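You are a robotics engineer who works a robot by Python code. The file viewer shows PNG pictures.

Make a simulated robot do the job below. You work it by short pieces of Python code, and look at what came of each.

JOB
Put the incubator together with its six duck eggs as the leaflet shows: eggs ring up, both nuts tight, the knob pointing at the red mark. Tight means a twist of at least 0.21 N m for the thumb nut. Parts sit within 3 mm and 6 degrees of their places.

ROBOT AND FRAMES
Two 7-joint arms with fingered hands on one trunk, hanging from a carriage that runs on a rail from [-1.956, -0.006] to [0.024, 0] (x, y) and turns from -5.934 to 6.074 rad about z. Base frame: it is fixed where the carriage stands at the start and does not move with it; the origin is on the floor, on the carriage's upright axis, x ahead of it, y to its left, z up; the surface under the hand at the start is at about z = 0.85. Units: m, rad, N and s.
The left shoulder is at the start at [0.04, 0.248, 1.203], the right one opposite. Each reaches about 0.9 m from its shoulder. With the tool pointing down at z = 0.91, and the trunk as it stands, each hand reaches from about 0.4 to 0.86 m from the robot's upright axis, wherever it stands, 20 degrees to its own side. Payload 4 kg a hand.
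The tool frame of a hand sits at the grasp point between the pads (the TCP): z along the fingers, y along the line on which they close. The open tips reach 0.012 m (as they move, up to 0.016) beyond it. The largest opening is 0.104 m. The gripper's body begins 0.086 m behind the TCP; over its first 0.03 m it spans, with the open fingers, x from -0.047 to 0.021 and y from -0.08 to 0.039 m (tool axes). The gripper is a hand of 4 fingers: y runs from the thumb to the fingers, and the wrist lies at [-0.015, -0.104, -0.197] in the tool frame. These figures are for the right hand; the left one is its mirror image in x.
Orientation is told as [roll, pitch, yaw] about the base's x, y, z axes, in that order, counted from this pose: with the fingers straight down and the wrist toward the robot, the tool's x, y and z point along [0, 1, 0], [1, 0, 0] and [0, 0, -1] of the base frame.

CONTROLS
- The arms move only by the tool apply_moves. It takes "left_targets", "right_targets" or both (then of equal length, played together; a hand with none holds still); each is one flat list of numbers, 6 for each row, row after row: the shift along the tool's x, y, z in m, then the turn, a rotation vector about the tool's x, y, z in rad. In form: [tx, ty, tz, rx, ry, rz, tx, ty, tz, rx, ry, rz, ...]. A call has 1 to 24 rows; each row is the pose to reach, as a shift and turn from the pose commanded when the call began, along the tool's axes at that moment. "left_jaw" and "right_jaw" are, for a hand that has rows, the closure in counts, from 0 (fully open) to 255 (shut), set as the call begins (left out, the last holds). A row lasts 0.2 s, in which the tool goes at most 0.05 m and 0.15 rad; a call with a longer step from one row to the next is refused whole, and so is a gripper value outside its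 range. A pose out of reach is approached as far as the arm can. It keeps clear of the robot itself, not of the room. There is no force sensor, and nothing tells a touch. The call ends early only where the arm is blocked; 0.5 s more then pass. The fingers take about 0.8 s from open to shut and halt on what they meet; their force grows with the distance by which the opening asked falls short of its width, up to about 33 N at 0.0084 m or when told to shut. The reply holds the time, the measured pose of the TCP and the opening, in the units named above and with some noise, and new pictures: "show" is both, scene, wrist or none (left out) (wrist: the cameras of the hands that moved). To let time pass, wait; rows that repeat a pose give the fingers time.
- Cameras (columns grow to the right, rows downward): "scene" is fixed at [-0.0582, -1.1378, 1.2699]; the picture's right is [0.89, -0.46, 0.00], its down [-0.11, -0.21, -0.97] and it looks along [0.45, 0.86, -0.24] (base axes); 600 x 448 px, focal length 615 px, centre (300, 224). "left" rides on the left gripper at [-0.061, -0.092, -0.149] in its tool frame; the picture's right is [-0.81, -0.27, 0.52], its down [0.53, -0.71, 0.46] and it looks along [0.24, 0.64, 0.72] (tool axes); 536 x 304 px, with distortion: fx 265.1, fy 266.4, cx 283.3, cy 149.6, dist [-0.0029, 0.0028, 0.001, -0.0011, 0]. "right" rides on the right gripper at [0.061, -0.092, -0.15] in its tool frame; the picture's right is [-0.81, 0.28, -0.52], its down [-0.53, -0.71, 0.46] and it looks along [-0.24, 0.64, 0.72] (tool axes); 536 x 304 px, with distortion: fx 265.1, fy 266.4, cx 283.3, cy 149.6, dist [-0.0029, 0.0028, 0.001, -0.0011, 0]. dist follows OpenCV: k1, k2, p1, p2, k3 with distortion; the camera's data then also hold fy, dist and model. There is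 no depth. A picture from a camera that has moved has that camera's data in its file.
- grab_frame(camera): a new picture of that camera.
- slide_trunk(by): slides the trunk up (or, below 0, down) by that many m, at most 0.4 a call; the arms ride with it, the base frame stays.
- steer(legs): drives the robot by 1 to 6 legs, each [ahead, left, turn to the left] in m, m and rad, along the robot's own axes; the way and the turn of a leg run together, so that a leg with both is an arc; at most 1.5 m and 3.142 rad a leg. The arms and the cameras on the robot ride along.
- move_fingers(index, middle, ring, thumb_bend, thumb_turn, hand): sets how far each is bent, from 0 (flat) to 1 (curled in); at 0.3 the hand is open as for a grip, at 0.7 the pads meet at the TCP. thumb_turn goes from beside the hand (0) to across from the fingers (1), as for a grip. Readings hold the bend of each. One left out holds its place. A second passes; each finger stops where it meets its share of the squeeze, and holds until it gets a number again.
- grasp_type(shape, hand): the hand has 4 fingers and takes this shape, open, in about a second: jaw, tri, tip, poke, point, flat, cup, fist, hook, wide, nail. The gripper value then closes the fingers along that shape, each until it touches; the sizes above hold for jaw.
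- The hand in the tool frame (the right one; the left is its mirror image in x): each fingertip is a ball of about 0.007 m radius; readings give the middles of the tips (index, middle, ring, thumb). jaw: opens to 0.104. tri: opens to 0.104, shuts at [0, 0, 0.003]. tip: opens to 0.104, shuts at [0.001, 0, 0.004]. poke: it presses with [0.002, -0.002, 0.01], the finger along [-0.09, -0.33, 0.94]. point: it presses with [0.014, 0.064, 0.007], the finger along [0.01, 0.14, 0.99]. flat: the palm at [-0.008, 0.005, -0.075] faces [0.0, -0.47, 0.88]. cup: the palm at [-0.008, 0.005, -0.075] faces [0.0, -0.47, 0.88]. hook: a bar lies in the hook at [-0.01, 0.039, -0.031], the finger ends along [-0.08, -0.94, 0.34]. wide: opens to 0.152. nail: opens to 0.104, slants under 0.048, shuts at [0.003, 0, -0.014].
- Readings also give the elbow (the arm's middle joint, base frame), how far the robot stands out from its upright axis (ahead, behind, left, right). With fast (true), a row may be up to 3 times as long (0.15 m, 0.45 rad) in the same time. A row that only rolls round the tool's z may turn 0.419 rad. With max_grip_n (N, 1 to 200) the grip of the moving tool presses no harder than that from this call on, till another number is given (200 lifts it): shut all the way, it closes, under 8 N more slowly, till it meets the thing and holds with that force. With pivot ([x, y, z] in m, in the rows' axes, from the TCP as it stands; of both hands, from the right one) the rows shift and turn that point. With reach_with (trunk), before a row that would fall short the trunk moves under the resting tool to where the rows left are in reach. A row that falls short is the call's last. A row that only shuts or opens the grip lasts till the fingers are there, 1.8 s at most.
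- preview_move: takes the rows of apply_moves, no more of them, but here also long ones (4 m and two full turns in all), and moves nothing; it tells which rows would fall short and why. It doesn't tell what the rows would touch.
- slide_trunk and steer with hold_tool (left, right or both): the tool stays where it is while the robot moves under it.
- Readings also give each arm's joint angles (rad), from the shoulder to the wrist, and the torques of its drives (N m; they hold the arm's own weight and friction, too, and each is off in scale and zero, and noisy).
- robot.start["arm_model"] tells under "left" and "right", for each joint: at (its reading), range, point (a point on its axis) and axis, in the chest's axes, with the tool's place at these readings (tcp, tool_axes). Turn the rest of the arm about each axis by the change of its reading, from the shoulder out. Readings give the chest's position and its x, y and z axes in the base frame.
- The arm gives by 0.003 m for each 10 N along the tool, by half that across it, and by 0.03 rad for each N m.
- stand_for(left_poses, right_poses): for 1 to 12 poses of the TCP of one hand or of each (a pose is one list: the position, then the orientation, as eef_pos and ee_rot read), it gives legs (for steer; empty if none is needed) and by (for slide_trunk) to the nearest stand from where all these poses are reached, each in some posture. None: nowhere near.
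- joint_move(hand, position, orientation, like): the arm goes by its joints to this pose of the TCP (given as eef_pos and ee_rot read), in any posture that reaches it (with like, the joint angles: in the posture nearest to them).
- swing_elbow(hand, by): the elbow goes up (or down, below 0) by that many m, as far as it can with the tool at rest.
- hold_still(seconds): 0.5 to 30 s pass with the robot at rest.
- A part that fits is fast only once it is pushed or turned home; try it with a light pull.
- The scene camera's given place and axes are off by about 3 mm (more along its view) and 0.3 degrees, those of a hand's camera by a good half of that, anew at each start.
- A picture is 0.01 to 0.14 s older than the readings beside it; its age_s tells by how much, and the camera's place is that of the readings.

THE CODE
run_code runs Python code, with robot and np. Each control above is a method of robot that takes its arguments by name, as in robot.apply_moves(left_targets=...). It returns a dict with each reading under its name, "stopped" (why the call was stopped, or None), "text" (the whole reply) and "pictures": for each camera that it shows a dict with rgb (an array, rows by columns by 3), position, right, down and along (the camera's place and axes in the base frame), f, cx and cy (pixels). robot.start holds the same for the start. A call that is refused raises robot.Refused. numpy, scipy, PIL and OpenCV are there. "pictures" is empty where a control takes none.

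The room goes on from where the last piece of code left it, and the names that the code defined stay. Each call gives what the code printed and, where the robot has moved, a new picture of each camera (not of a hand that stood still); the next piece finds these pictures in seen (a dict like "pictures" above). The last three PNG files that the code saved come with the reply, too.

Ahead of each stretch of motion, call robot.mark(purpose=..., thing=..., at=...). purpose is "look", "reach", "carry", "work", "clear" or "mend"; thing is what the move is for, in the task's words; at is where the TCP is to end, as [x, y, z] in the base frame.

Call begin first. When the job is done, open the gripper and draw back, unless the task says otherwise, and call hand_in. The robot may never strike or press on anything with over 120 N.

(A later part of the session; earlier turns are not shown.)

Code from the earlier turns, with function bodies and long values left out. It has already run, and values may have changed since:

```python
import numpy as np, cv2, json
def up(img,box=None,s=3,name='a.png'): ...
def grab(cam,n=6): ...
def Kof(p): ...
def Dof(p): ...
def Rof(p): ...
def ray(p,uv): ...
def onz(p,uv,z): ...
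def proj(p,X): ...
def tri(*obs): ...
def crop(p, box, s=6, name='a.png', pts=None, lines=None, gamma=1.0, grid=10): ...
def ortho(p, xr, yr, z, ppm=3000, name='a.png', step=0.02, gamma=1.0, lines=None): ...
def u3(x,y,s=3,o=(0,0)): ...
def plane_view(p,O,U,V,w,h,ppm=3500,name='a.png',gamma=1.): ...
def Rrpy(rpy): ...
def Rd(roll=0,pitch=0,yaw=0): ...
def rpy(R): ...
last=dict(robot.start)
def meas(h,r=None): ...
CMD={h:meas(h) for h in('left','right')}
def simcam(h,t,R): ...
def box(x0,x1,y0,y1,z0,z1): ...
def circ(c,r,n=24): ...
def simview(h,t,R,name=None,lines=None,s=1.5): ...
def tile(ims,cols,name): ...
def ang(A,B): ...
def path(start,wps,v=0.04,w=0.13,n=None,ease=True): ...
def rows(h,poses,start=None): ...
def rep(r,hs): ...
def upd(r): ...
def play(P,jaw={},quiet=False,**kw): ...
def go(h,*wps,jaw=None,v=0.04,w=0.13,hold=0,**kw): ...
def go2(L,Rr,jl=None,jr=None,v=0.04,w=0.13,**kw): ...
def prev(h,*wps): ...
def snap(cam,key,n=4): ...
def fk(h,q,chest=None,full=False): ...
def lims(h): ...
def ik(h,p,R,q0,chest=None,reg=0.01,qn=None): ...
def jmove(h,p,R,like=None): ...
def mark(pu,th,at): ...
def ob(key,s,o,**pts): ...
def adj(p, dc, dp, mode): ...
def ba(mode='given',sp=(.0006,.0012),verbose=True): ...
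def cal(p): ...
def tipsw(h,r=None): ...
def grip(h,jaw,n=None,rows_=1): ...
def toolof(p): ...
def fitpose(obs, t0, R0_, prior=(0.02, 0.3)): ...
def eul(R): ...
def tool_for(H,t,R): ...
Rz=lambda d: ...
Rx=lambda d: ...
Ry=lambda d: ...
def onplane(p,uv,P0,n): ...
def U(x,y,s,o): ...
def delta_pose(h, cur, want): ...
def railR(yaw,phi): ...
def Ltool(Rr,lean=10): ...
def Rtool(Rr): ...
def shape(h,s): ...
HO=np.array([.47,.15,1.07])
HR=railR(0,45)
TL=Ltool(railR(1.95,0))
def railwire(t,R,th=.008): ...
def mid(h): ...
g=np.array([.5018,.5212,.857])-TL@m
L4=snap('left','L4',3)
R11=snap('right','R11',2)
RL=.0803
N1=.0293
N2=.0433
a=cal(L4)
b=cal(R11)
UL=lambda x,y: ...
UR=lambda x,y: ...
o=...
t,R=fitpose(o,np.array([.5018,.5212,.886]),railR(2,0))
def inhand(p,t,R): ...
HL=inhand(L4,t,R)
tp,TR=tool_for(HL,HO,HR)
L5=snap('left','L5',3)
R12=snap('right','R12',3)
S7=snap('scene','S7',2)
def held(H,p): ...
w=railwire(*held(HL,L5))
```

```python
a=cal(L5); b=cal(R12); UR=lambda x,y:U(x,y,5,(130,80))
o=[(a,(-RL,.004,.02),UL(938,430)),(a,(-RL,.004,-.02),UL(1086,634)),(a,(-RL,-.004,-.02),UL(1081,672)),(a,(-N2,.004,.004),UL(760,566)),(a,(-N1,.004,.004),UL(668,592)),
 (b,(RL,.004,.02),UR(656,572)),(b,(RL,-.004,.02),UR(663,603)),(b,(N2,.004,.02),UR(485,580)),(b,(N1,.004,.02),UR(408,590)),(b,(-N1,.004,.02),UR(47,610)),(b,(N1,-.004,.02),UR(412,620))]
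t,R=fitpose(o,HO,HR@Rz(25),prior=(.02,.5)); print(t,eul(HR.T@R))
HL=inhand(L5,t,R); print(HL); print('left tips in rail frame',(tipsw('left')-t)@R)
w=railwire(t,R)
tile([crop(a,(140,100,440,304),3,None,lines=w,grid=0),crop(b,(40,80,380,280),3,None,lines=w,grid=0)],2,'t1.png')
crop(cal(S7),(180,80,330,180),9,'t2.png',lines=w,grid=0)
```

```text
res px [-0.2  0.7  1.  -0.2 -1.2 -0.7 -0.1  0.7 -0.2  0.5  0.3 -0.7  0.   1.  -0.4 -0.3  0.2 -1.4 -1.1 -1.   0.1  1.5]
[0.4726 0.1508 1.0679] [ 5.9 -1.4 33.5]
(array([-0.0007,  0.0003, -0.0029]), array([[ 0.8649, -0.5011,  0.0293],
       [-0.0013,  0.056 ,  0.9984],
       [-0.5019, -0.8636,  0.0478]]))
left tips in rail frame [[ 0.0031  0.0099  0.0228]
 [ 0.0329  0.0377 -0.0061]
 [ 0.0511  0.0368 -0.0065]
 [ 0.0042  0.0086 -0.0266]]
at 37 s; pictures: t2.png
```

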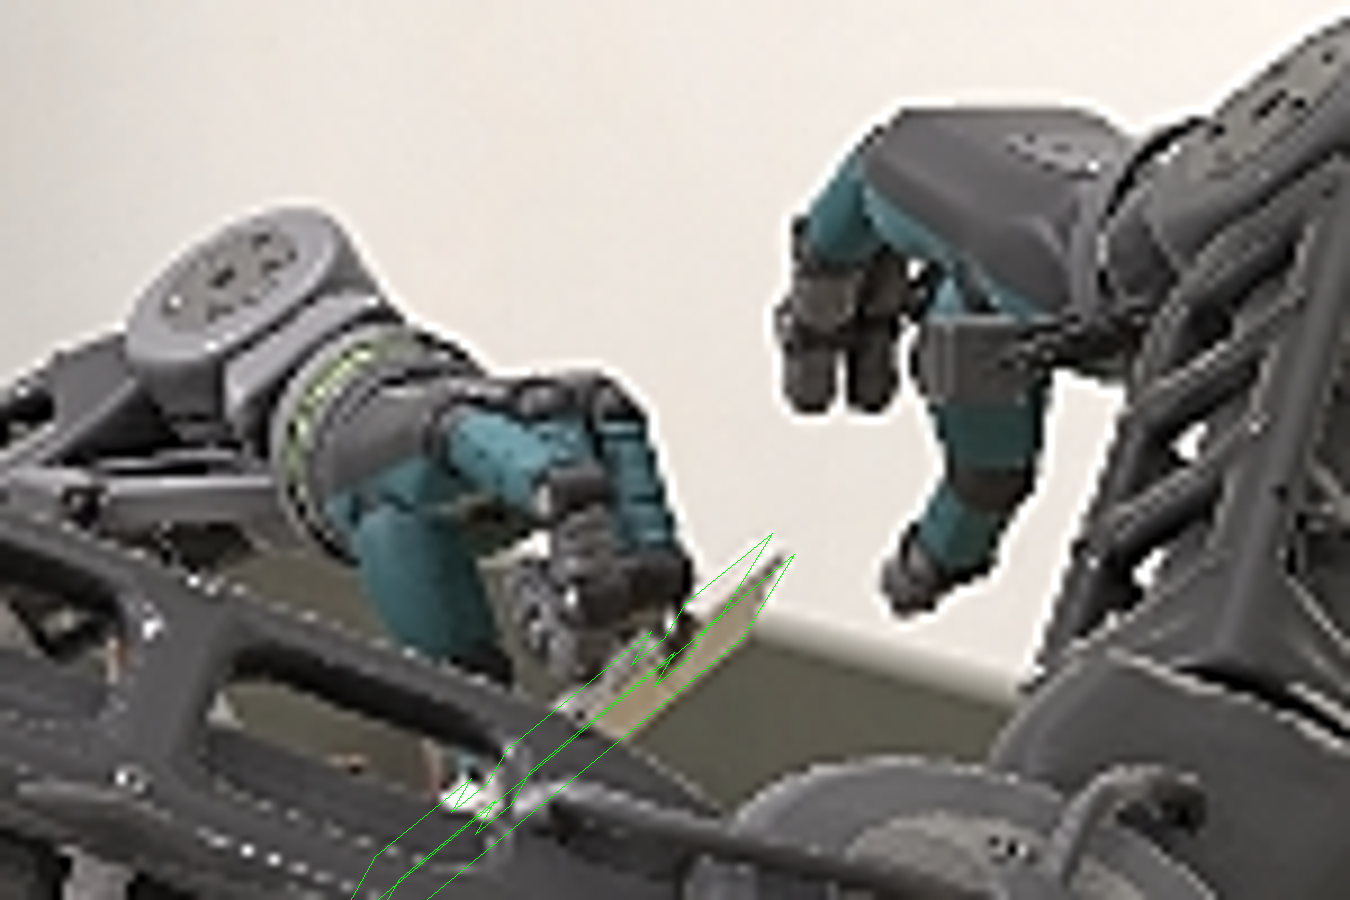

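```python
RP=(t,R)
GR=np.array([-.060,0,.0165])
pre=t+R@(GR+[0,0,.04]); TRr=Rtool(R); print(pre,np.degrees(rpy(TRr)))
print(ik('right',t+R@GR,TRr,last['right_joint angles']))
prev('right',(t+R@[-.03,0,.085],TRr),(pre,TRr),(t+R@GR,TRr))
```

```text
[0.4246 0.0848 1.0793] [-32.7223 -41.1324 137.01  ]
(array([ 0.8479,  0.3784, -0.8992,  1.686 ,  2.1399, -1.0763, -1.5225]), np.float64(2.1232645718811243e-06), np.float64(2.7729671637097807e-05))
every row is in reach
right fingertips at the last pose, as now bent (base frame): [[0.401, 0.132, 1.069], [0.416, 0.138, 1.076], [0.429, 0.142, 1.086], [0.44, 0.102, 1.032]]
at 37 s; pictures: scene
```

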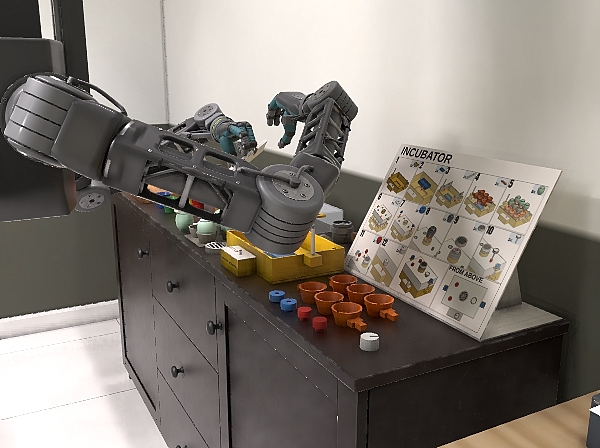

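```python
mark('reach','rail',t+R@GR)
shape('right','tri')
go('right',(t+R@[-.035,.005,.085],TRr@Rz(8)),(t+R@(GR+[0,0,.03]),TRr),jaw=178,v=.025,hold=1)
print(last['right_fingertips'],last['right_elbow'])
L6=snap('left','L6',3); R13=snap('right','R13',3)
print('right tips in rail frame',(tipsw('right')-t)@R)
crop(cal(L6),(140,30,480,304),4,'t1.png',lines=w,pts=tipsw('right'),grid=0); crop(cal(R13),(130,80,400,304),5,'t2.png',lines=w,grid=0)
```

```text
right tri 0.0984 [[0.0099, 0.0577, 0.0024], [-0.0096, 0.058, 0.0045], [-0.0245, -0.0084, -0.0512], [-0.0005, -0.0568, 0.002]] [0.3, 0.31, 0.92, 0.34, 0.98]
right t=39.6 pos [0.424  0.0923 1.0741] rpy [-32.9 -41.1 137.2] err mm [-0.2 -0.2  1.2] deg [ 0.1 -0.1  0. ] w 0.0298 q [0.86, 0.42, -0.86, 1.72, 2.17, -1.1, -1.49]
[[0.0094, 0.0226, 0.0039], [-0.009, 0.0226, 0.0038], [-0.0247, -0.0068, -0.0549], [0.0001, -0.0243, 0.0027]] [0.2841, -0.3632, 1.0164]
right tips in rail frame [[-0.0692  0.0234  0.0435]
 [-0.0508  0.0234  0.0436]
 [-0.0352 -0.006   0.1023]
 [-0.0598 -0.0235  0.0446]]
at 40 s; pictures: scene, right, t1.png, t2.png
```

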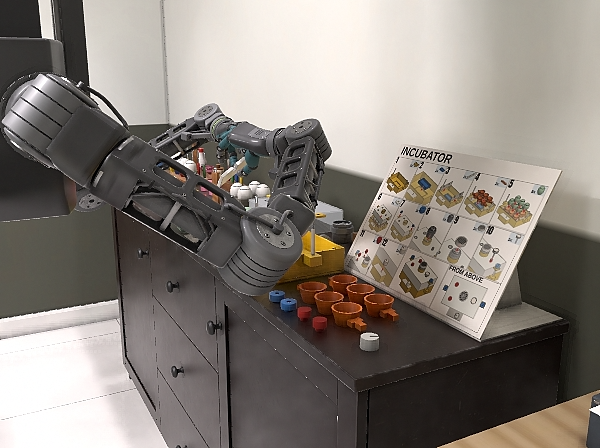

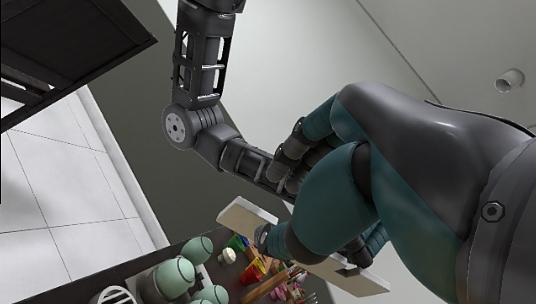

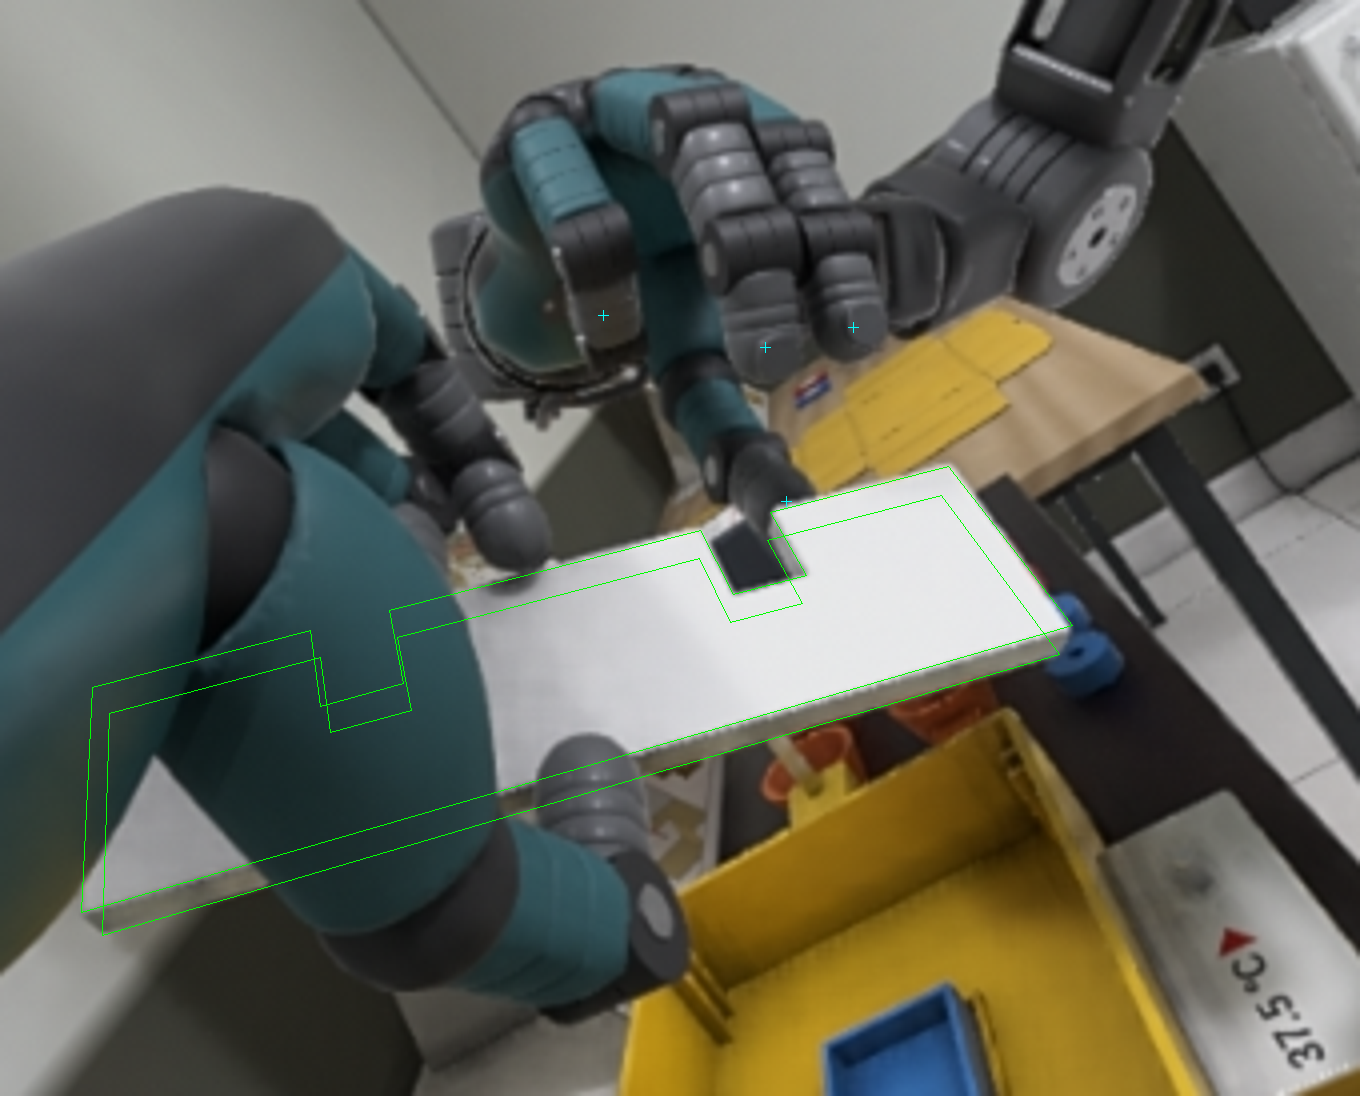

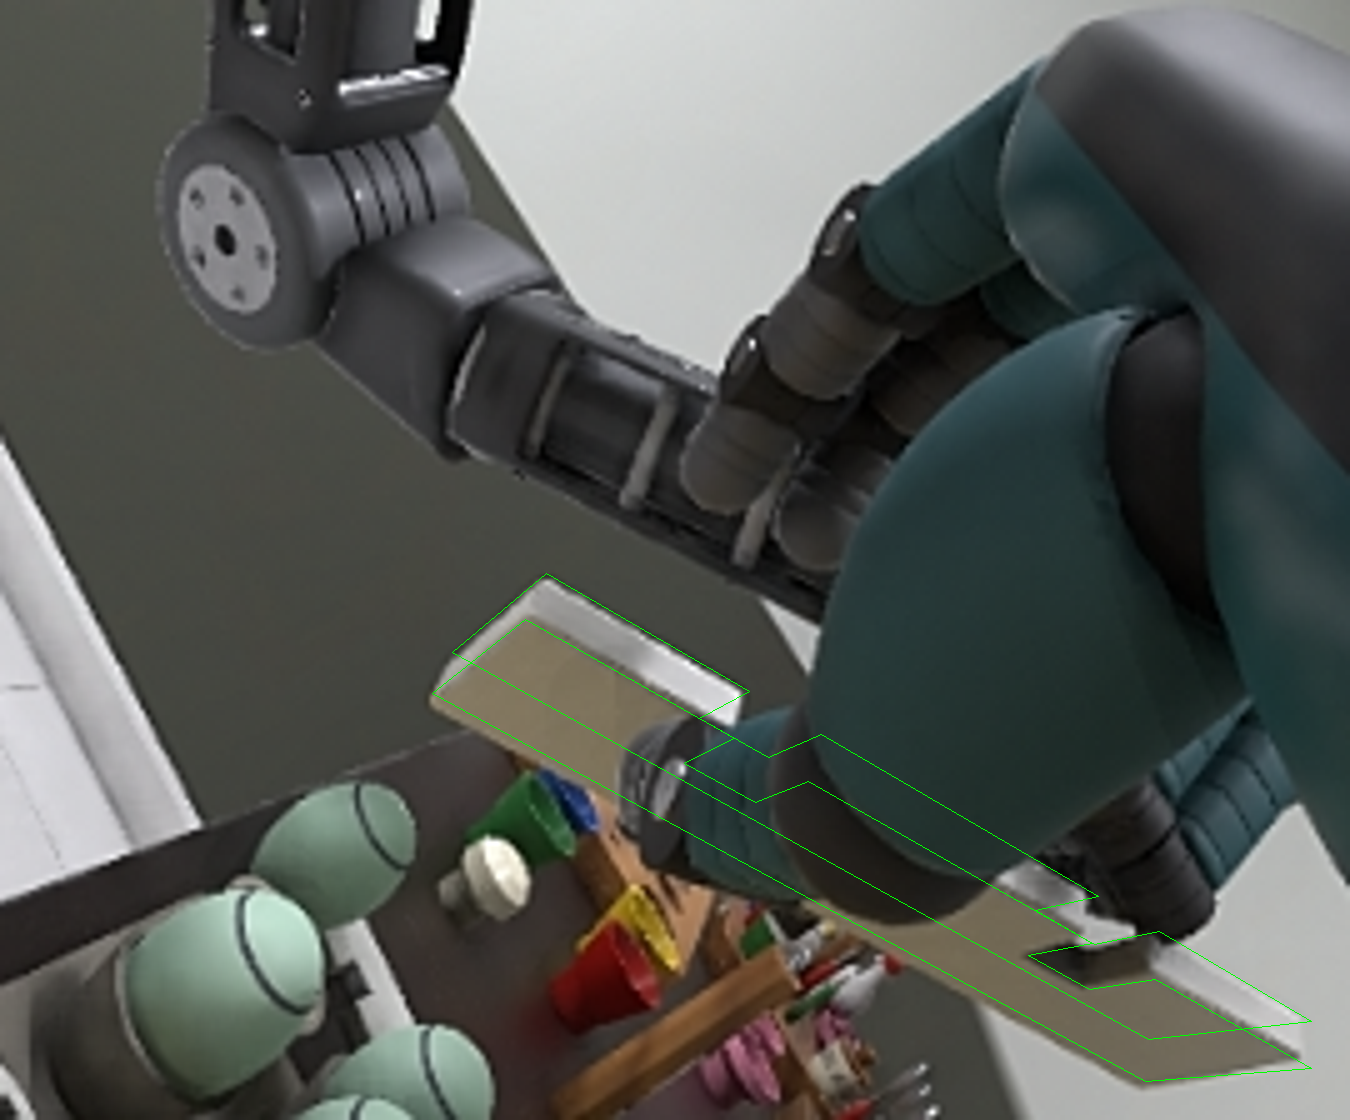

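```python
go('right',(t+R@(GR+[-.001,0,-.001]),TRr),v=.015,hold=1)
print('right tips in rail frame',(tipsw('right')-t)@R)
grip('right',255,22)
print('right tips in rail frame',(tipsw('right')-t)@R)
L7=snap('left','L7',2); R14=snap('right','R14',2)
crop(cal(L7),(140,30,480,304),4,'t1.png',lines=w,pts=tipsw('right'),grid=0); crop(cal(R14),(130,80,400,304),5,'t2.png',lines=w,grid=0)
```

```text
right t=40.8 pos [0.4223 0.1154 1.0515] rpy [-32.9 -41.1 137.3] err mm [ 0.  -0.7 -1.4] deg [ 0.1 -0.1  0.2] w 0.0298 q [0.84, 0.37, -0.89, 1.69, 2.13, -1.08, -1.52]
right tips in rail frame [[-0.0713  0.0213  0.0113]
 [-0.0529  0.0214  0.0114]
 [-0.0371 -0.0081  0.07  ]
 [-0.0618 -0.0256  0.0124]]
right t=42.5 pos [0.4222 0.1153 1.0515] rpy [-32.9 -41.1 137.2] err mm [-0.1 -0.8 -1.4] deg [ 0.1 -0.1  0. ] w 0.0 q [0.84, 0.37, -0.89, 1.69, 2.13, -1.08, -1.52]
tips [[0.0085, 0.0002, 0.003], [-0.0084, 0.0028, 0.0011], [-0.0258, -0.0072, -0.0601], [-0.0015, -0.0036, 0.0005]] [0.71, 0.72, 0.98, 0.69, 1.0]
right tips in rail frame [[-0.0704 -0.0011  0.0122]
 [-0.0535  0.0016  0.0141]
 [-0.0362 -0.0085  0.0753]
 [-0.0604 -0.0049  0.0147]]
at 43 s; pictures: scene, right, left, t1.png, t2.png
```

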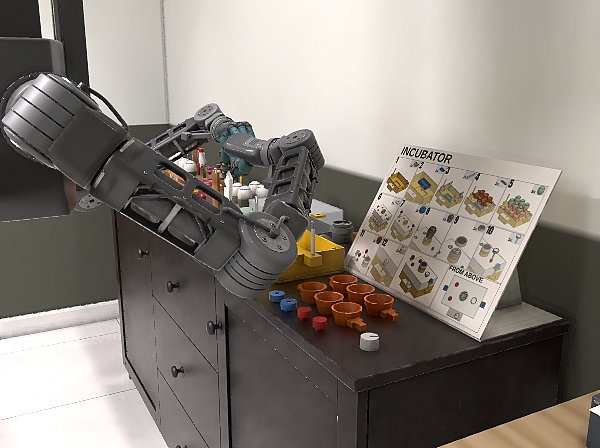

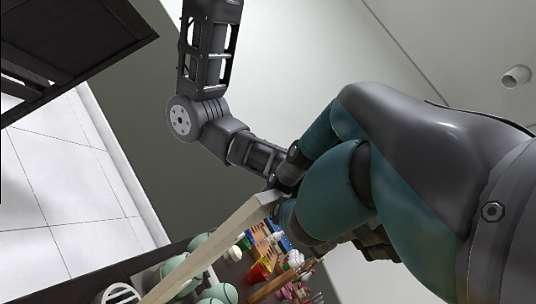

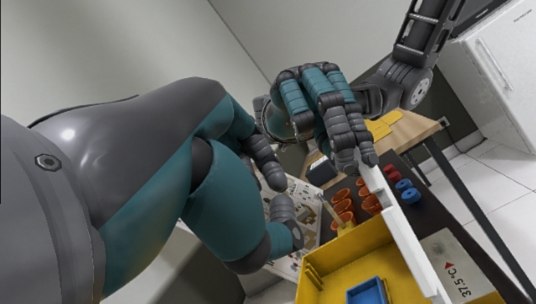

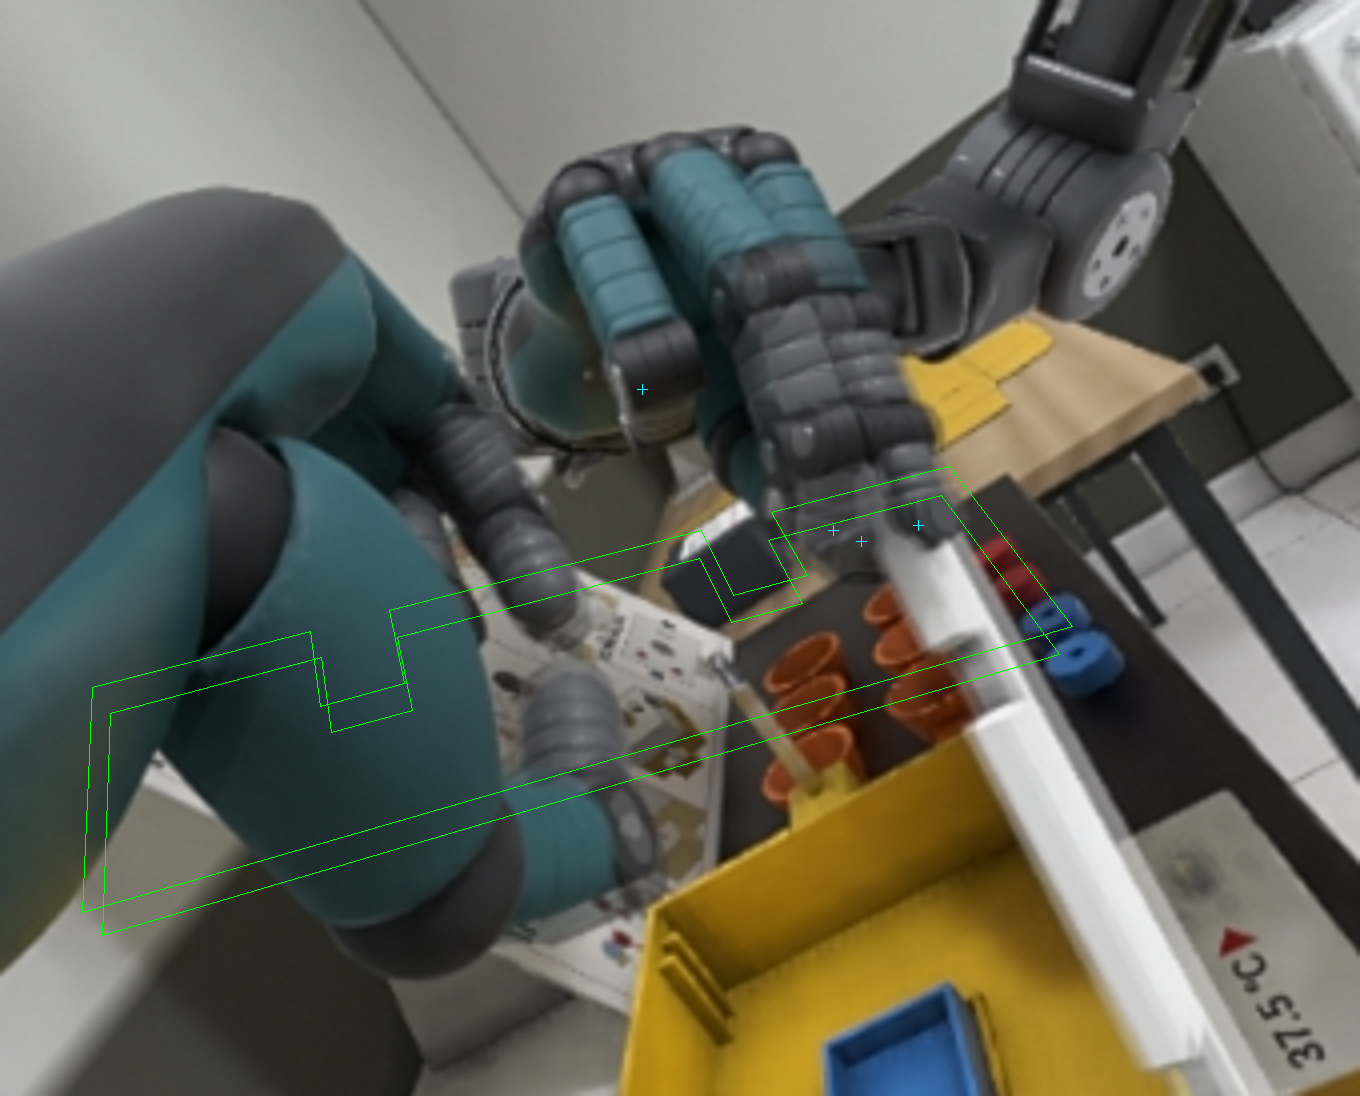

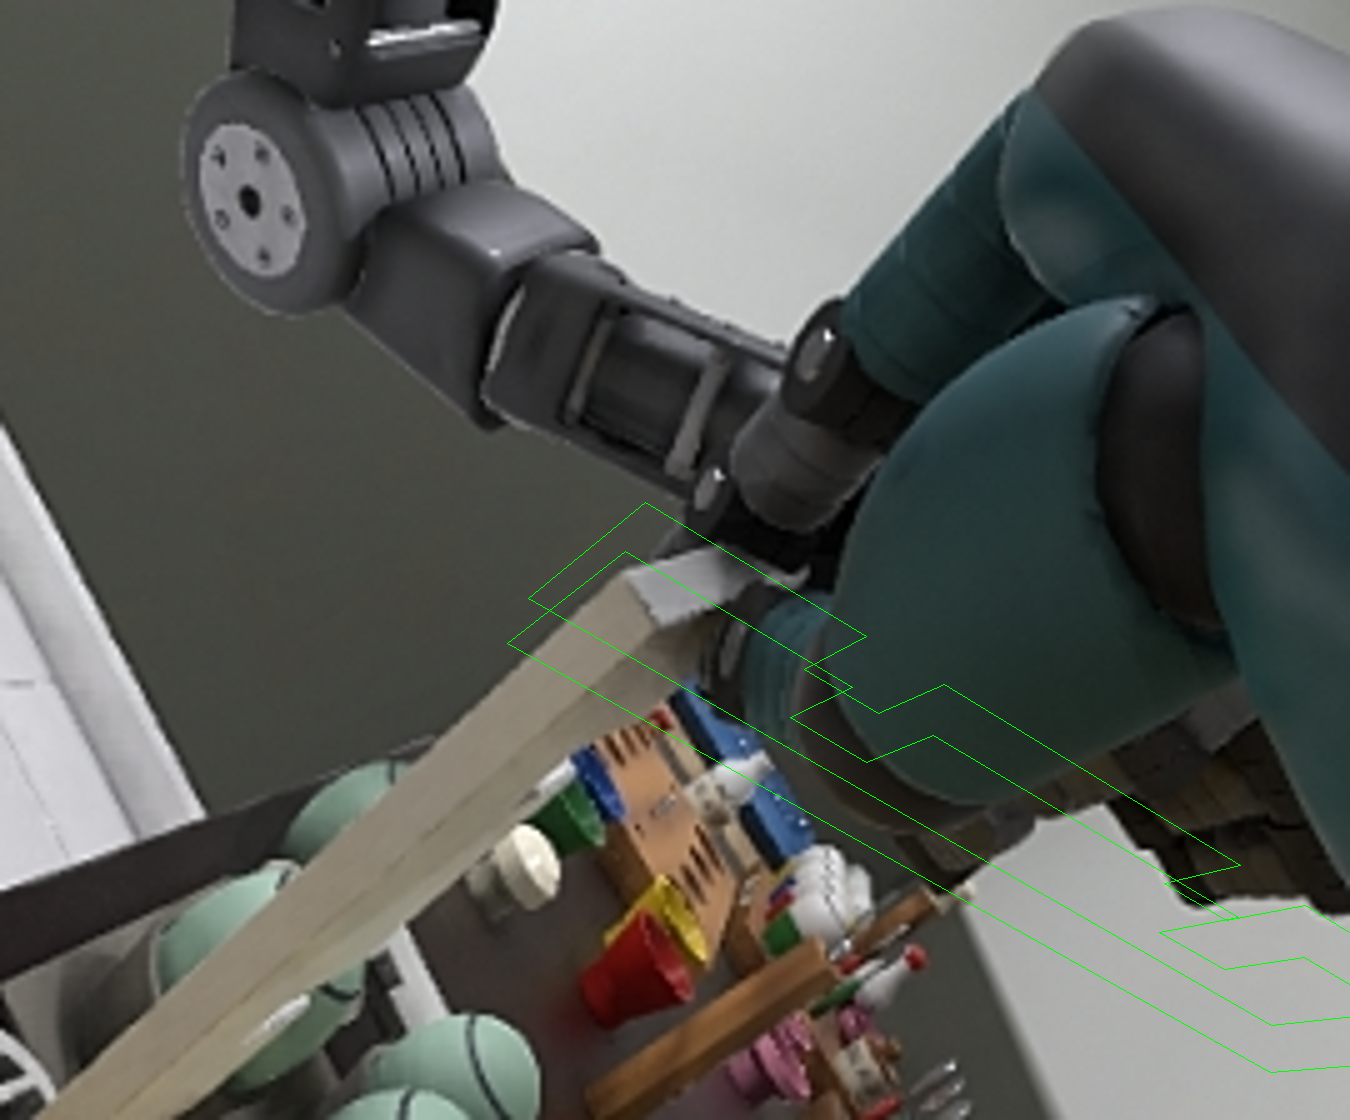

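```python
L8=snap('left','L8',1); R15=snap('right','R15',1); S8=snap('scene','S8',1)
crop(cal(L8),(240,60,536,304),4.5,'t1.png',grid=0); crop(cal(R15),(60,100,400,304),4.5,'t2.png',grid=0); crop(S8,(160,100,360,300),6,'t3.png',grid=0)
```

```text
at 43 s; pictures: t1.png, t2.png, t3.png
```

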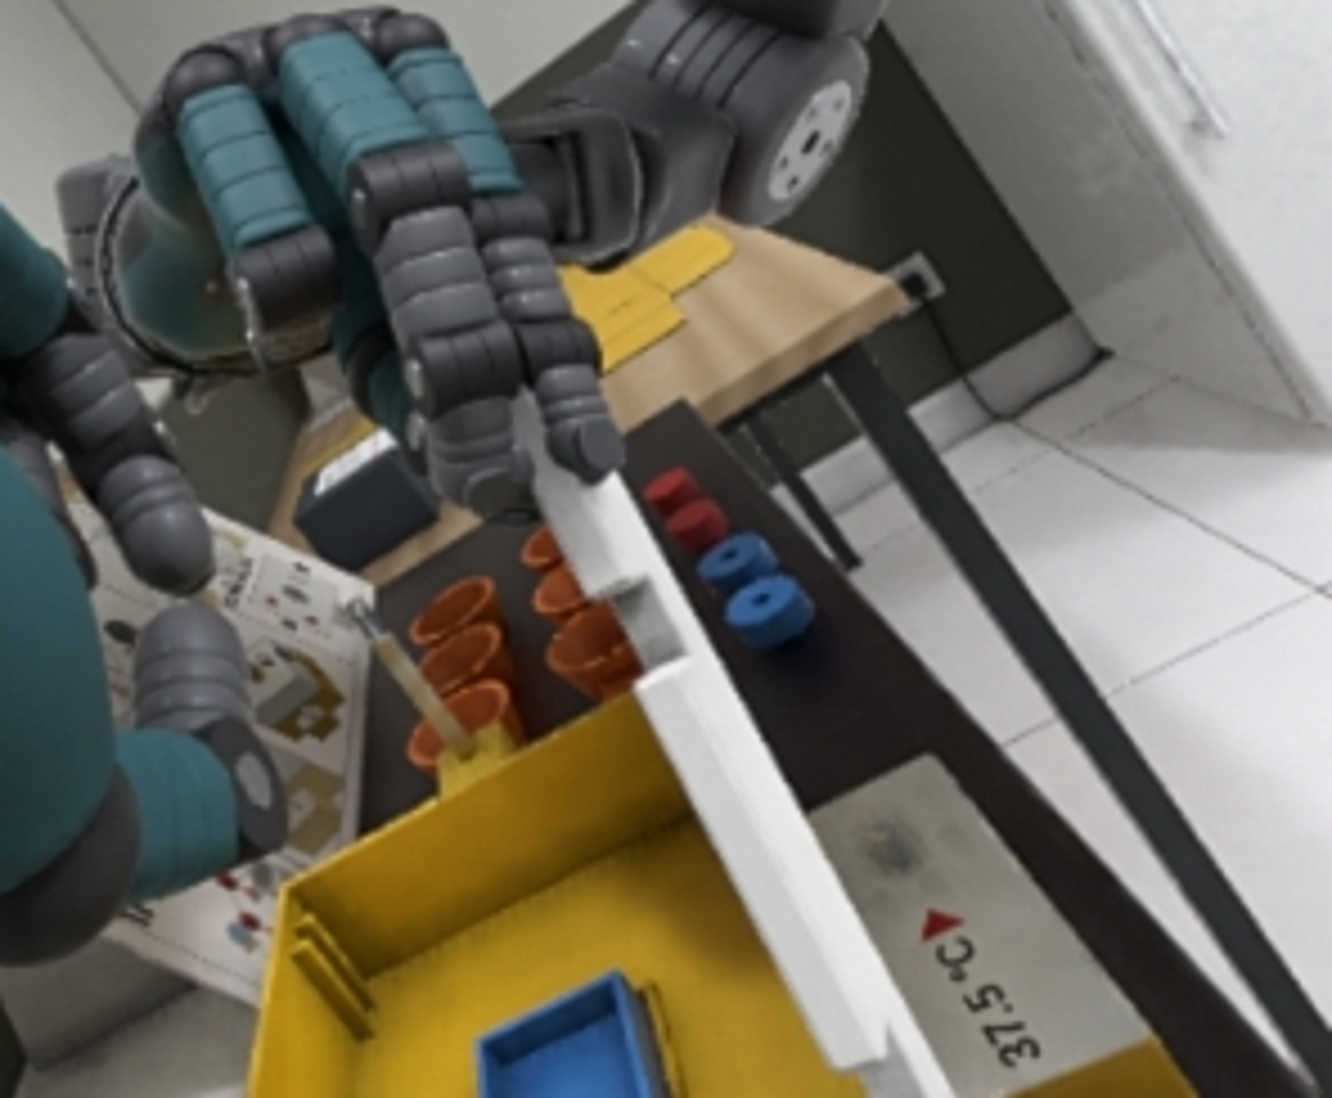

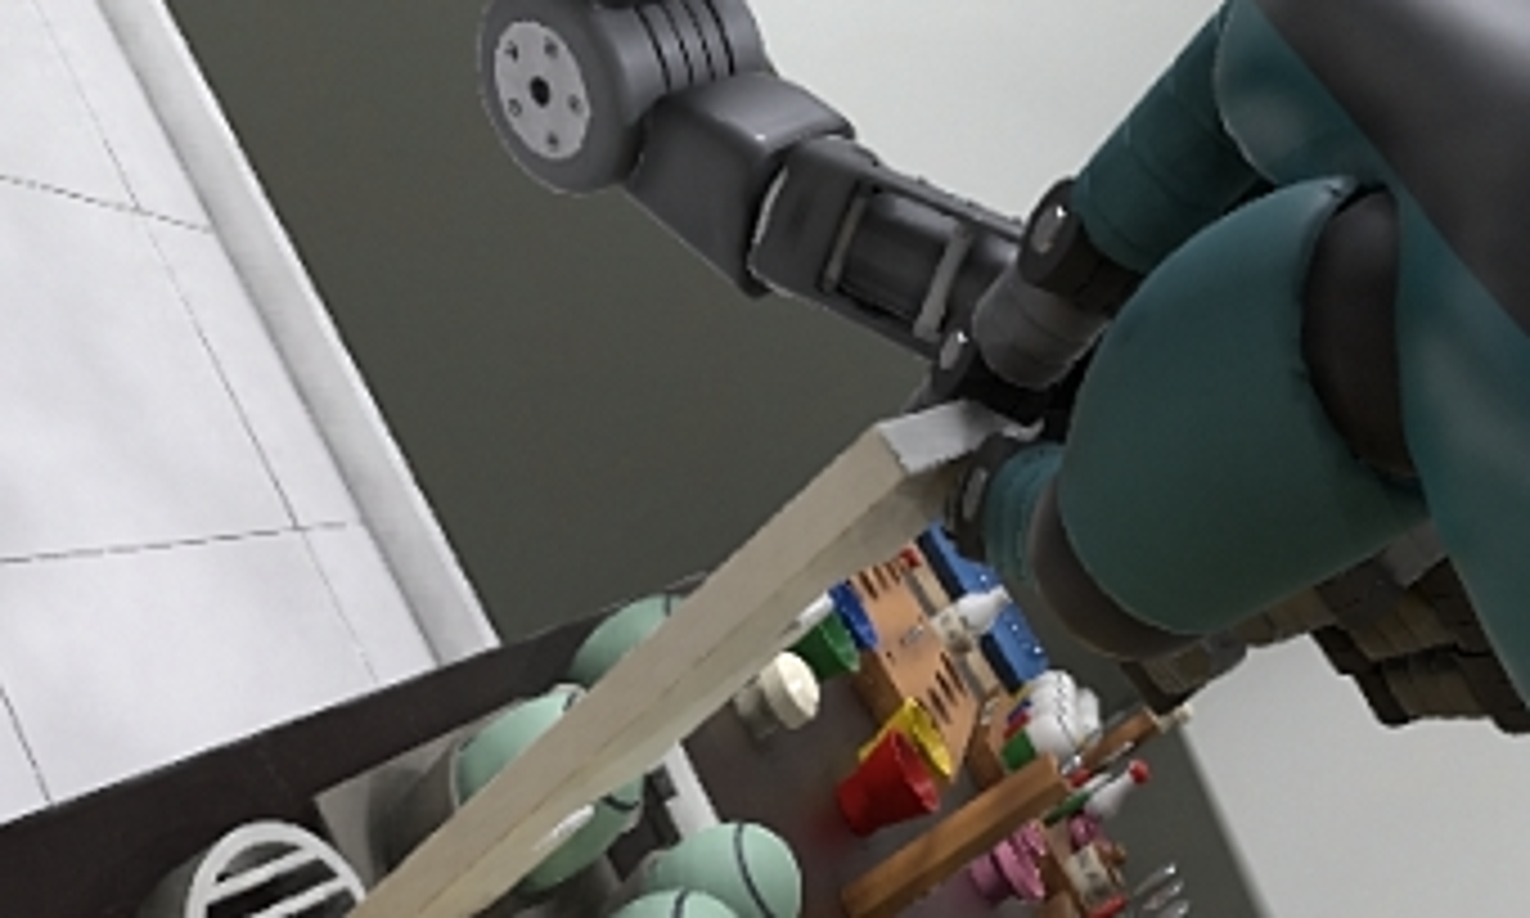

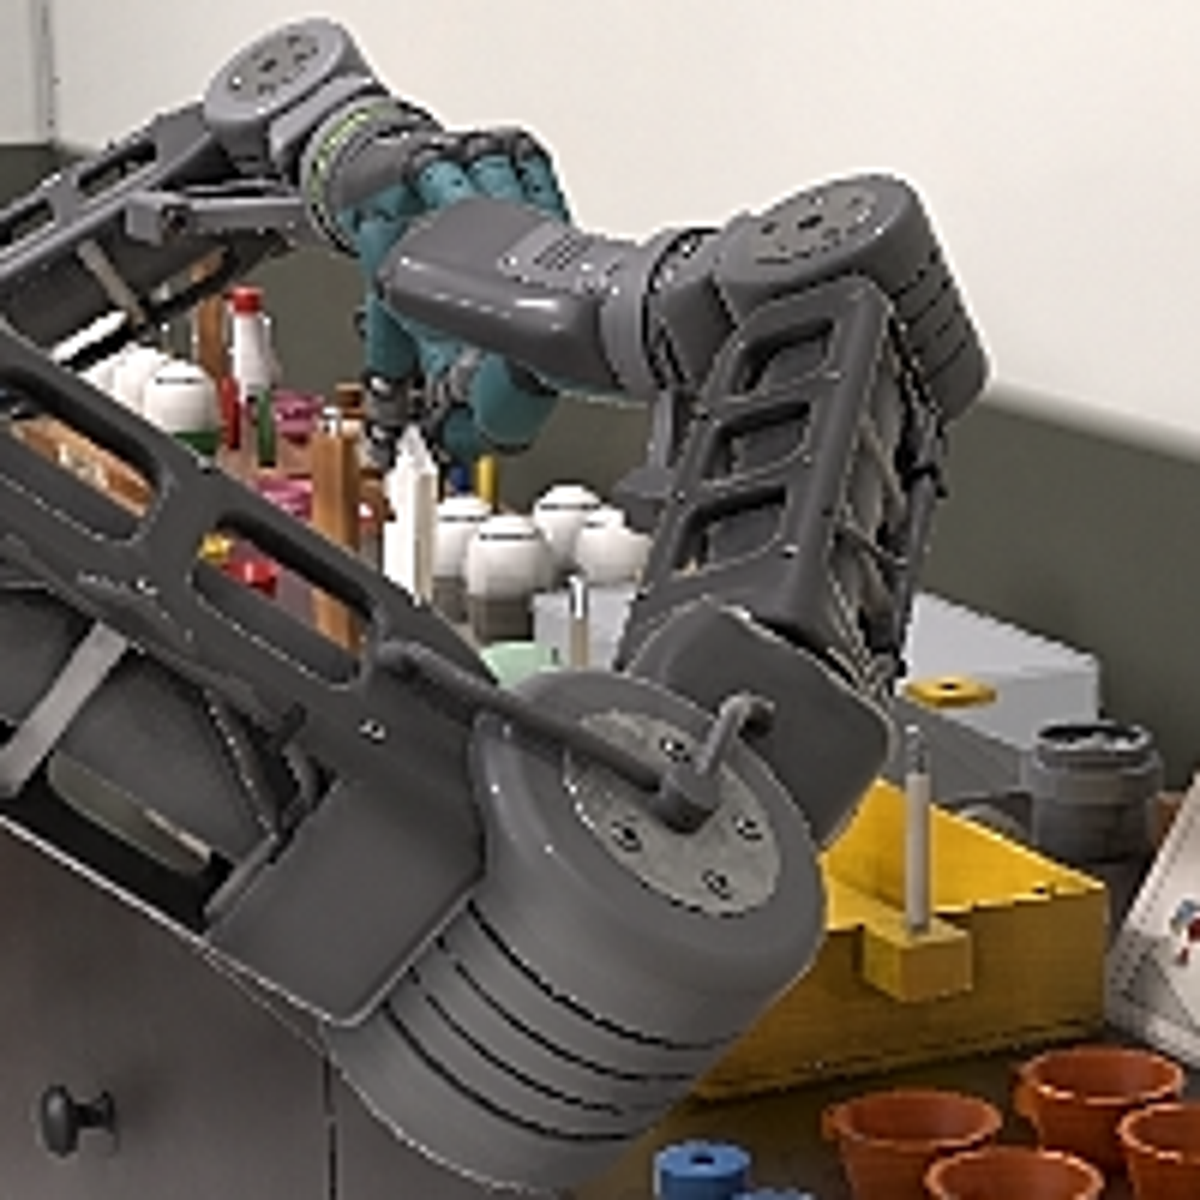

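```python
a=cal(L8); b=cal(R15); UL=lambda x,y:U(x,y,4.5,(240,60)); UR=lambda x,y:U(x,y,4.5,(60,100))
o=[(a,(-N2,.004,.02),UL(645,577)),(a,(-N2,-.004,.02),UL(590,597)),(a,(-N1,.004,.02),UL(690,657)),(a,(-N1,-.004,.02),UL(637,683)),(a,(N1,-.004,.02),UL(830,1068)),(a,(N1,.004,.02),UL(888,1055)),
(b,(-RL,.004,-.02),UR(875,425)),(b,(-RL,-.004,-.02),UR(910,472))]
R00=np.array([[0,0,-1],[-1,0,0],[0,1,0.]]).T
t,R=fitpose(o,np.array([.42,.11,.98]),R00,prior=(.03,.5)); print(t,R)
print('ends',[t+R@np.array([i*RL,0,j*.02]) for i in(-1,1) for j in(-1,1)])
w=railwire(t,R); tt,RT=toolof(R15); print('right tips',(tt+np.array(last['right_fingertips'])@RT.T-t)@R)
L9=snap('left','L9',1); print(np.abs(L9['rgb'].astype(int)-L8['rgb']).mean())
tile([crop(a,(240,60,536,304),3,None,lines=w,grid=0),crop(b,(60,100,400,304),2.8,None,lines=w,grid=0)],2,'t1.png')
crop(cal(S8),(160,100,360,300),5,'t2.png',lines=w,grid=0)
```

```text
res px [-0.5 -0.1  1.2 -0.  -0.9  0.8  0.  -0.6  0.2  0.3 -0.1 -0.2 -0.5 -0.6  0.6  0.5]
[0.4265 0.1302 0.9827] [[ 0.1218 -0.9925  0.0053]
 [ 0.4152  0.0558  0.908 ]
 [-0.9015 -0.1084  0.4189]]
ends [array([0.4166, 0.0787, 1.0467]), array([0.4168, 0.1151, 1.0635]), array([0.4361, 0.1454, 0.9019]), array([0.4363, 0.1817, 0.9187])]
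right tips [[-0.0663  0.0031  0.0146]
 [-0.071  -0.0102  0.0243]
 [-0.1227 -0.0391 -0.0009]
 [-0.0679 -0.0076  0.0158]]
12.994394802304269
at 43 s; pictures: t1.png, t2.png
```

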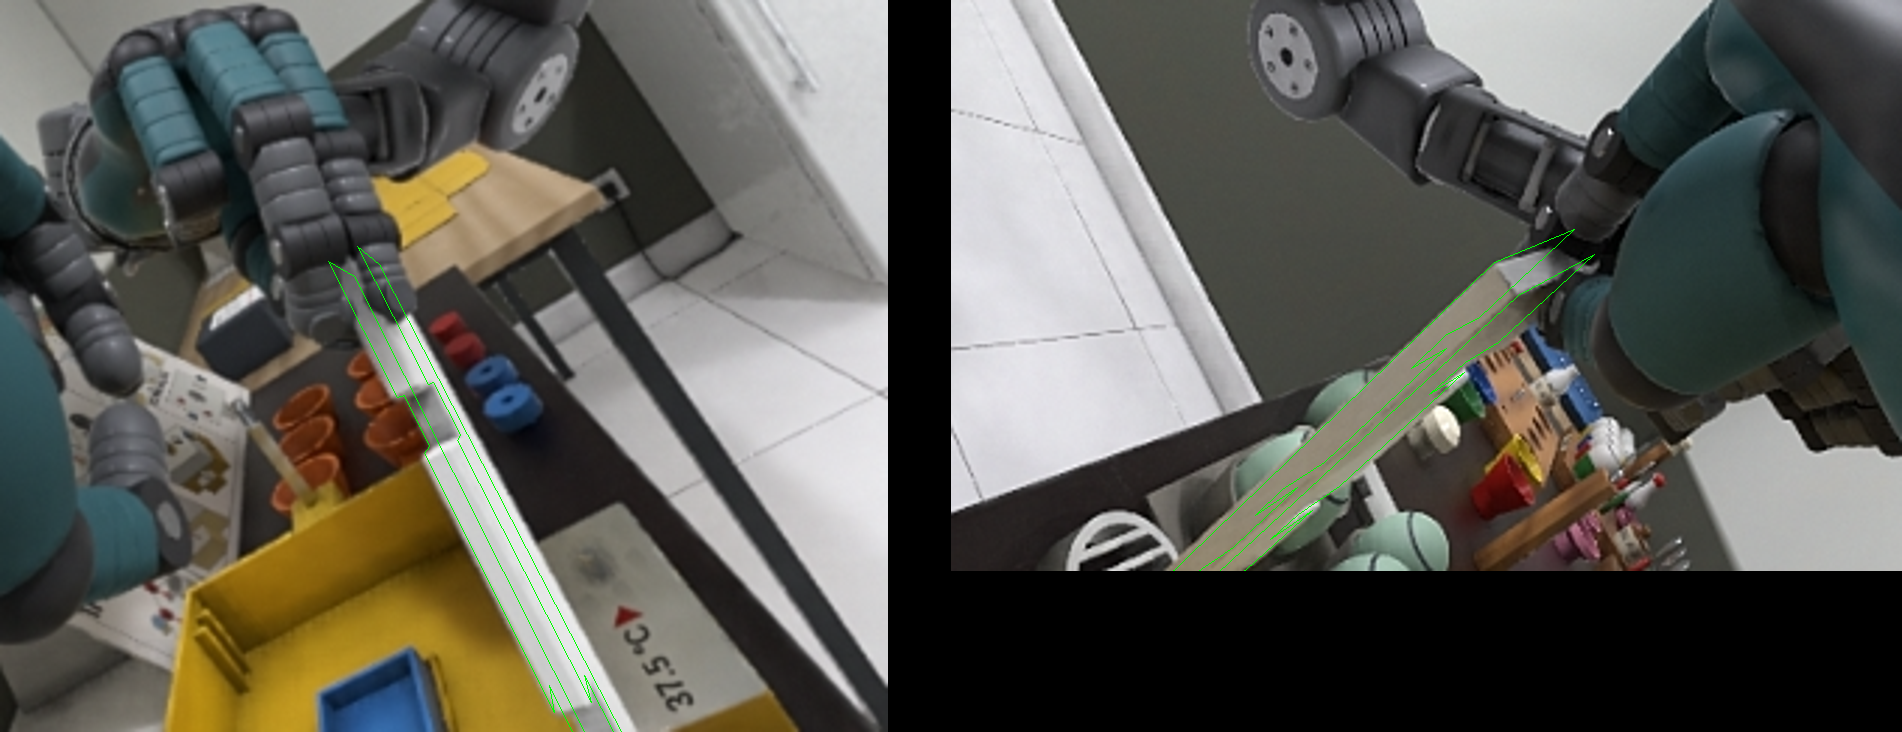

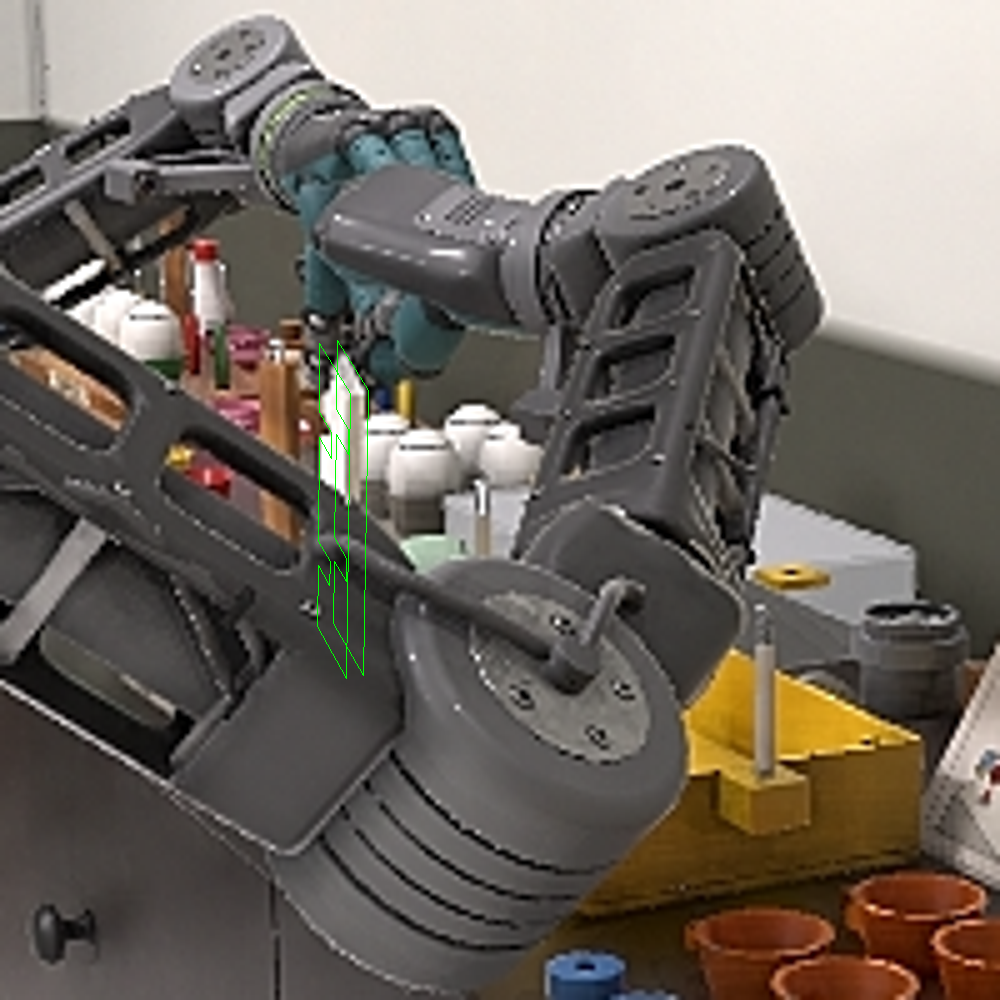

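```python
L9=snap('left','L9',1); R16=snap('right','R16',1); S9=snap('scene','S9',1)
crop(cal(L9),(240,60,536,304),4.5,'t1.png',lines=w,grid=0); crop(cal(R16),(60,100,400,304),4.5,'t2.png',lines=w,grid=0)
```

```text
at 43 s; pictures: t1.png, t2.png
```

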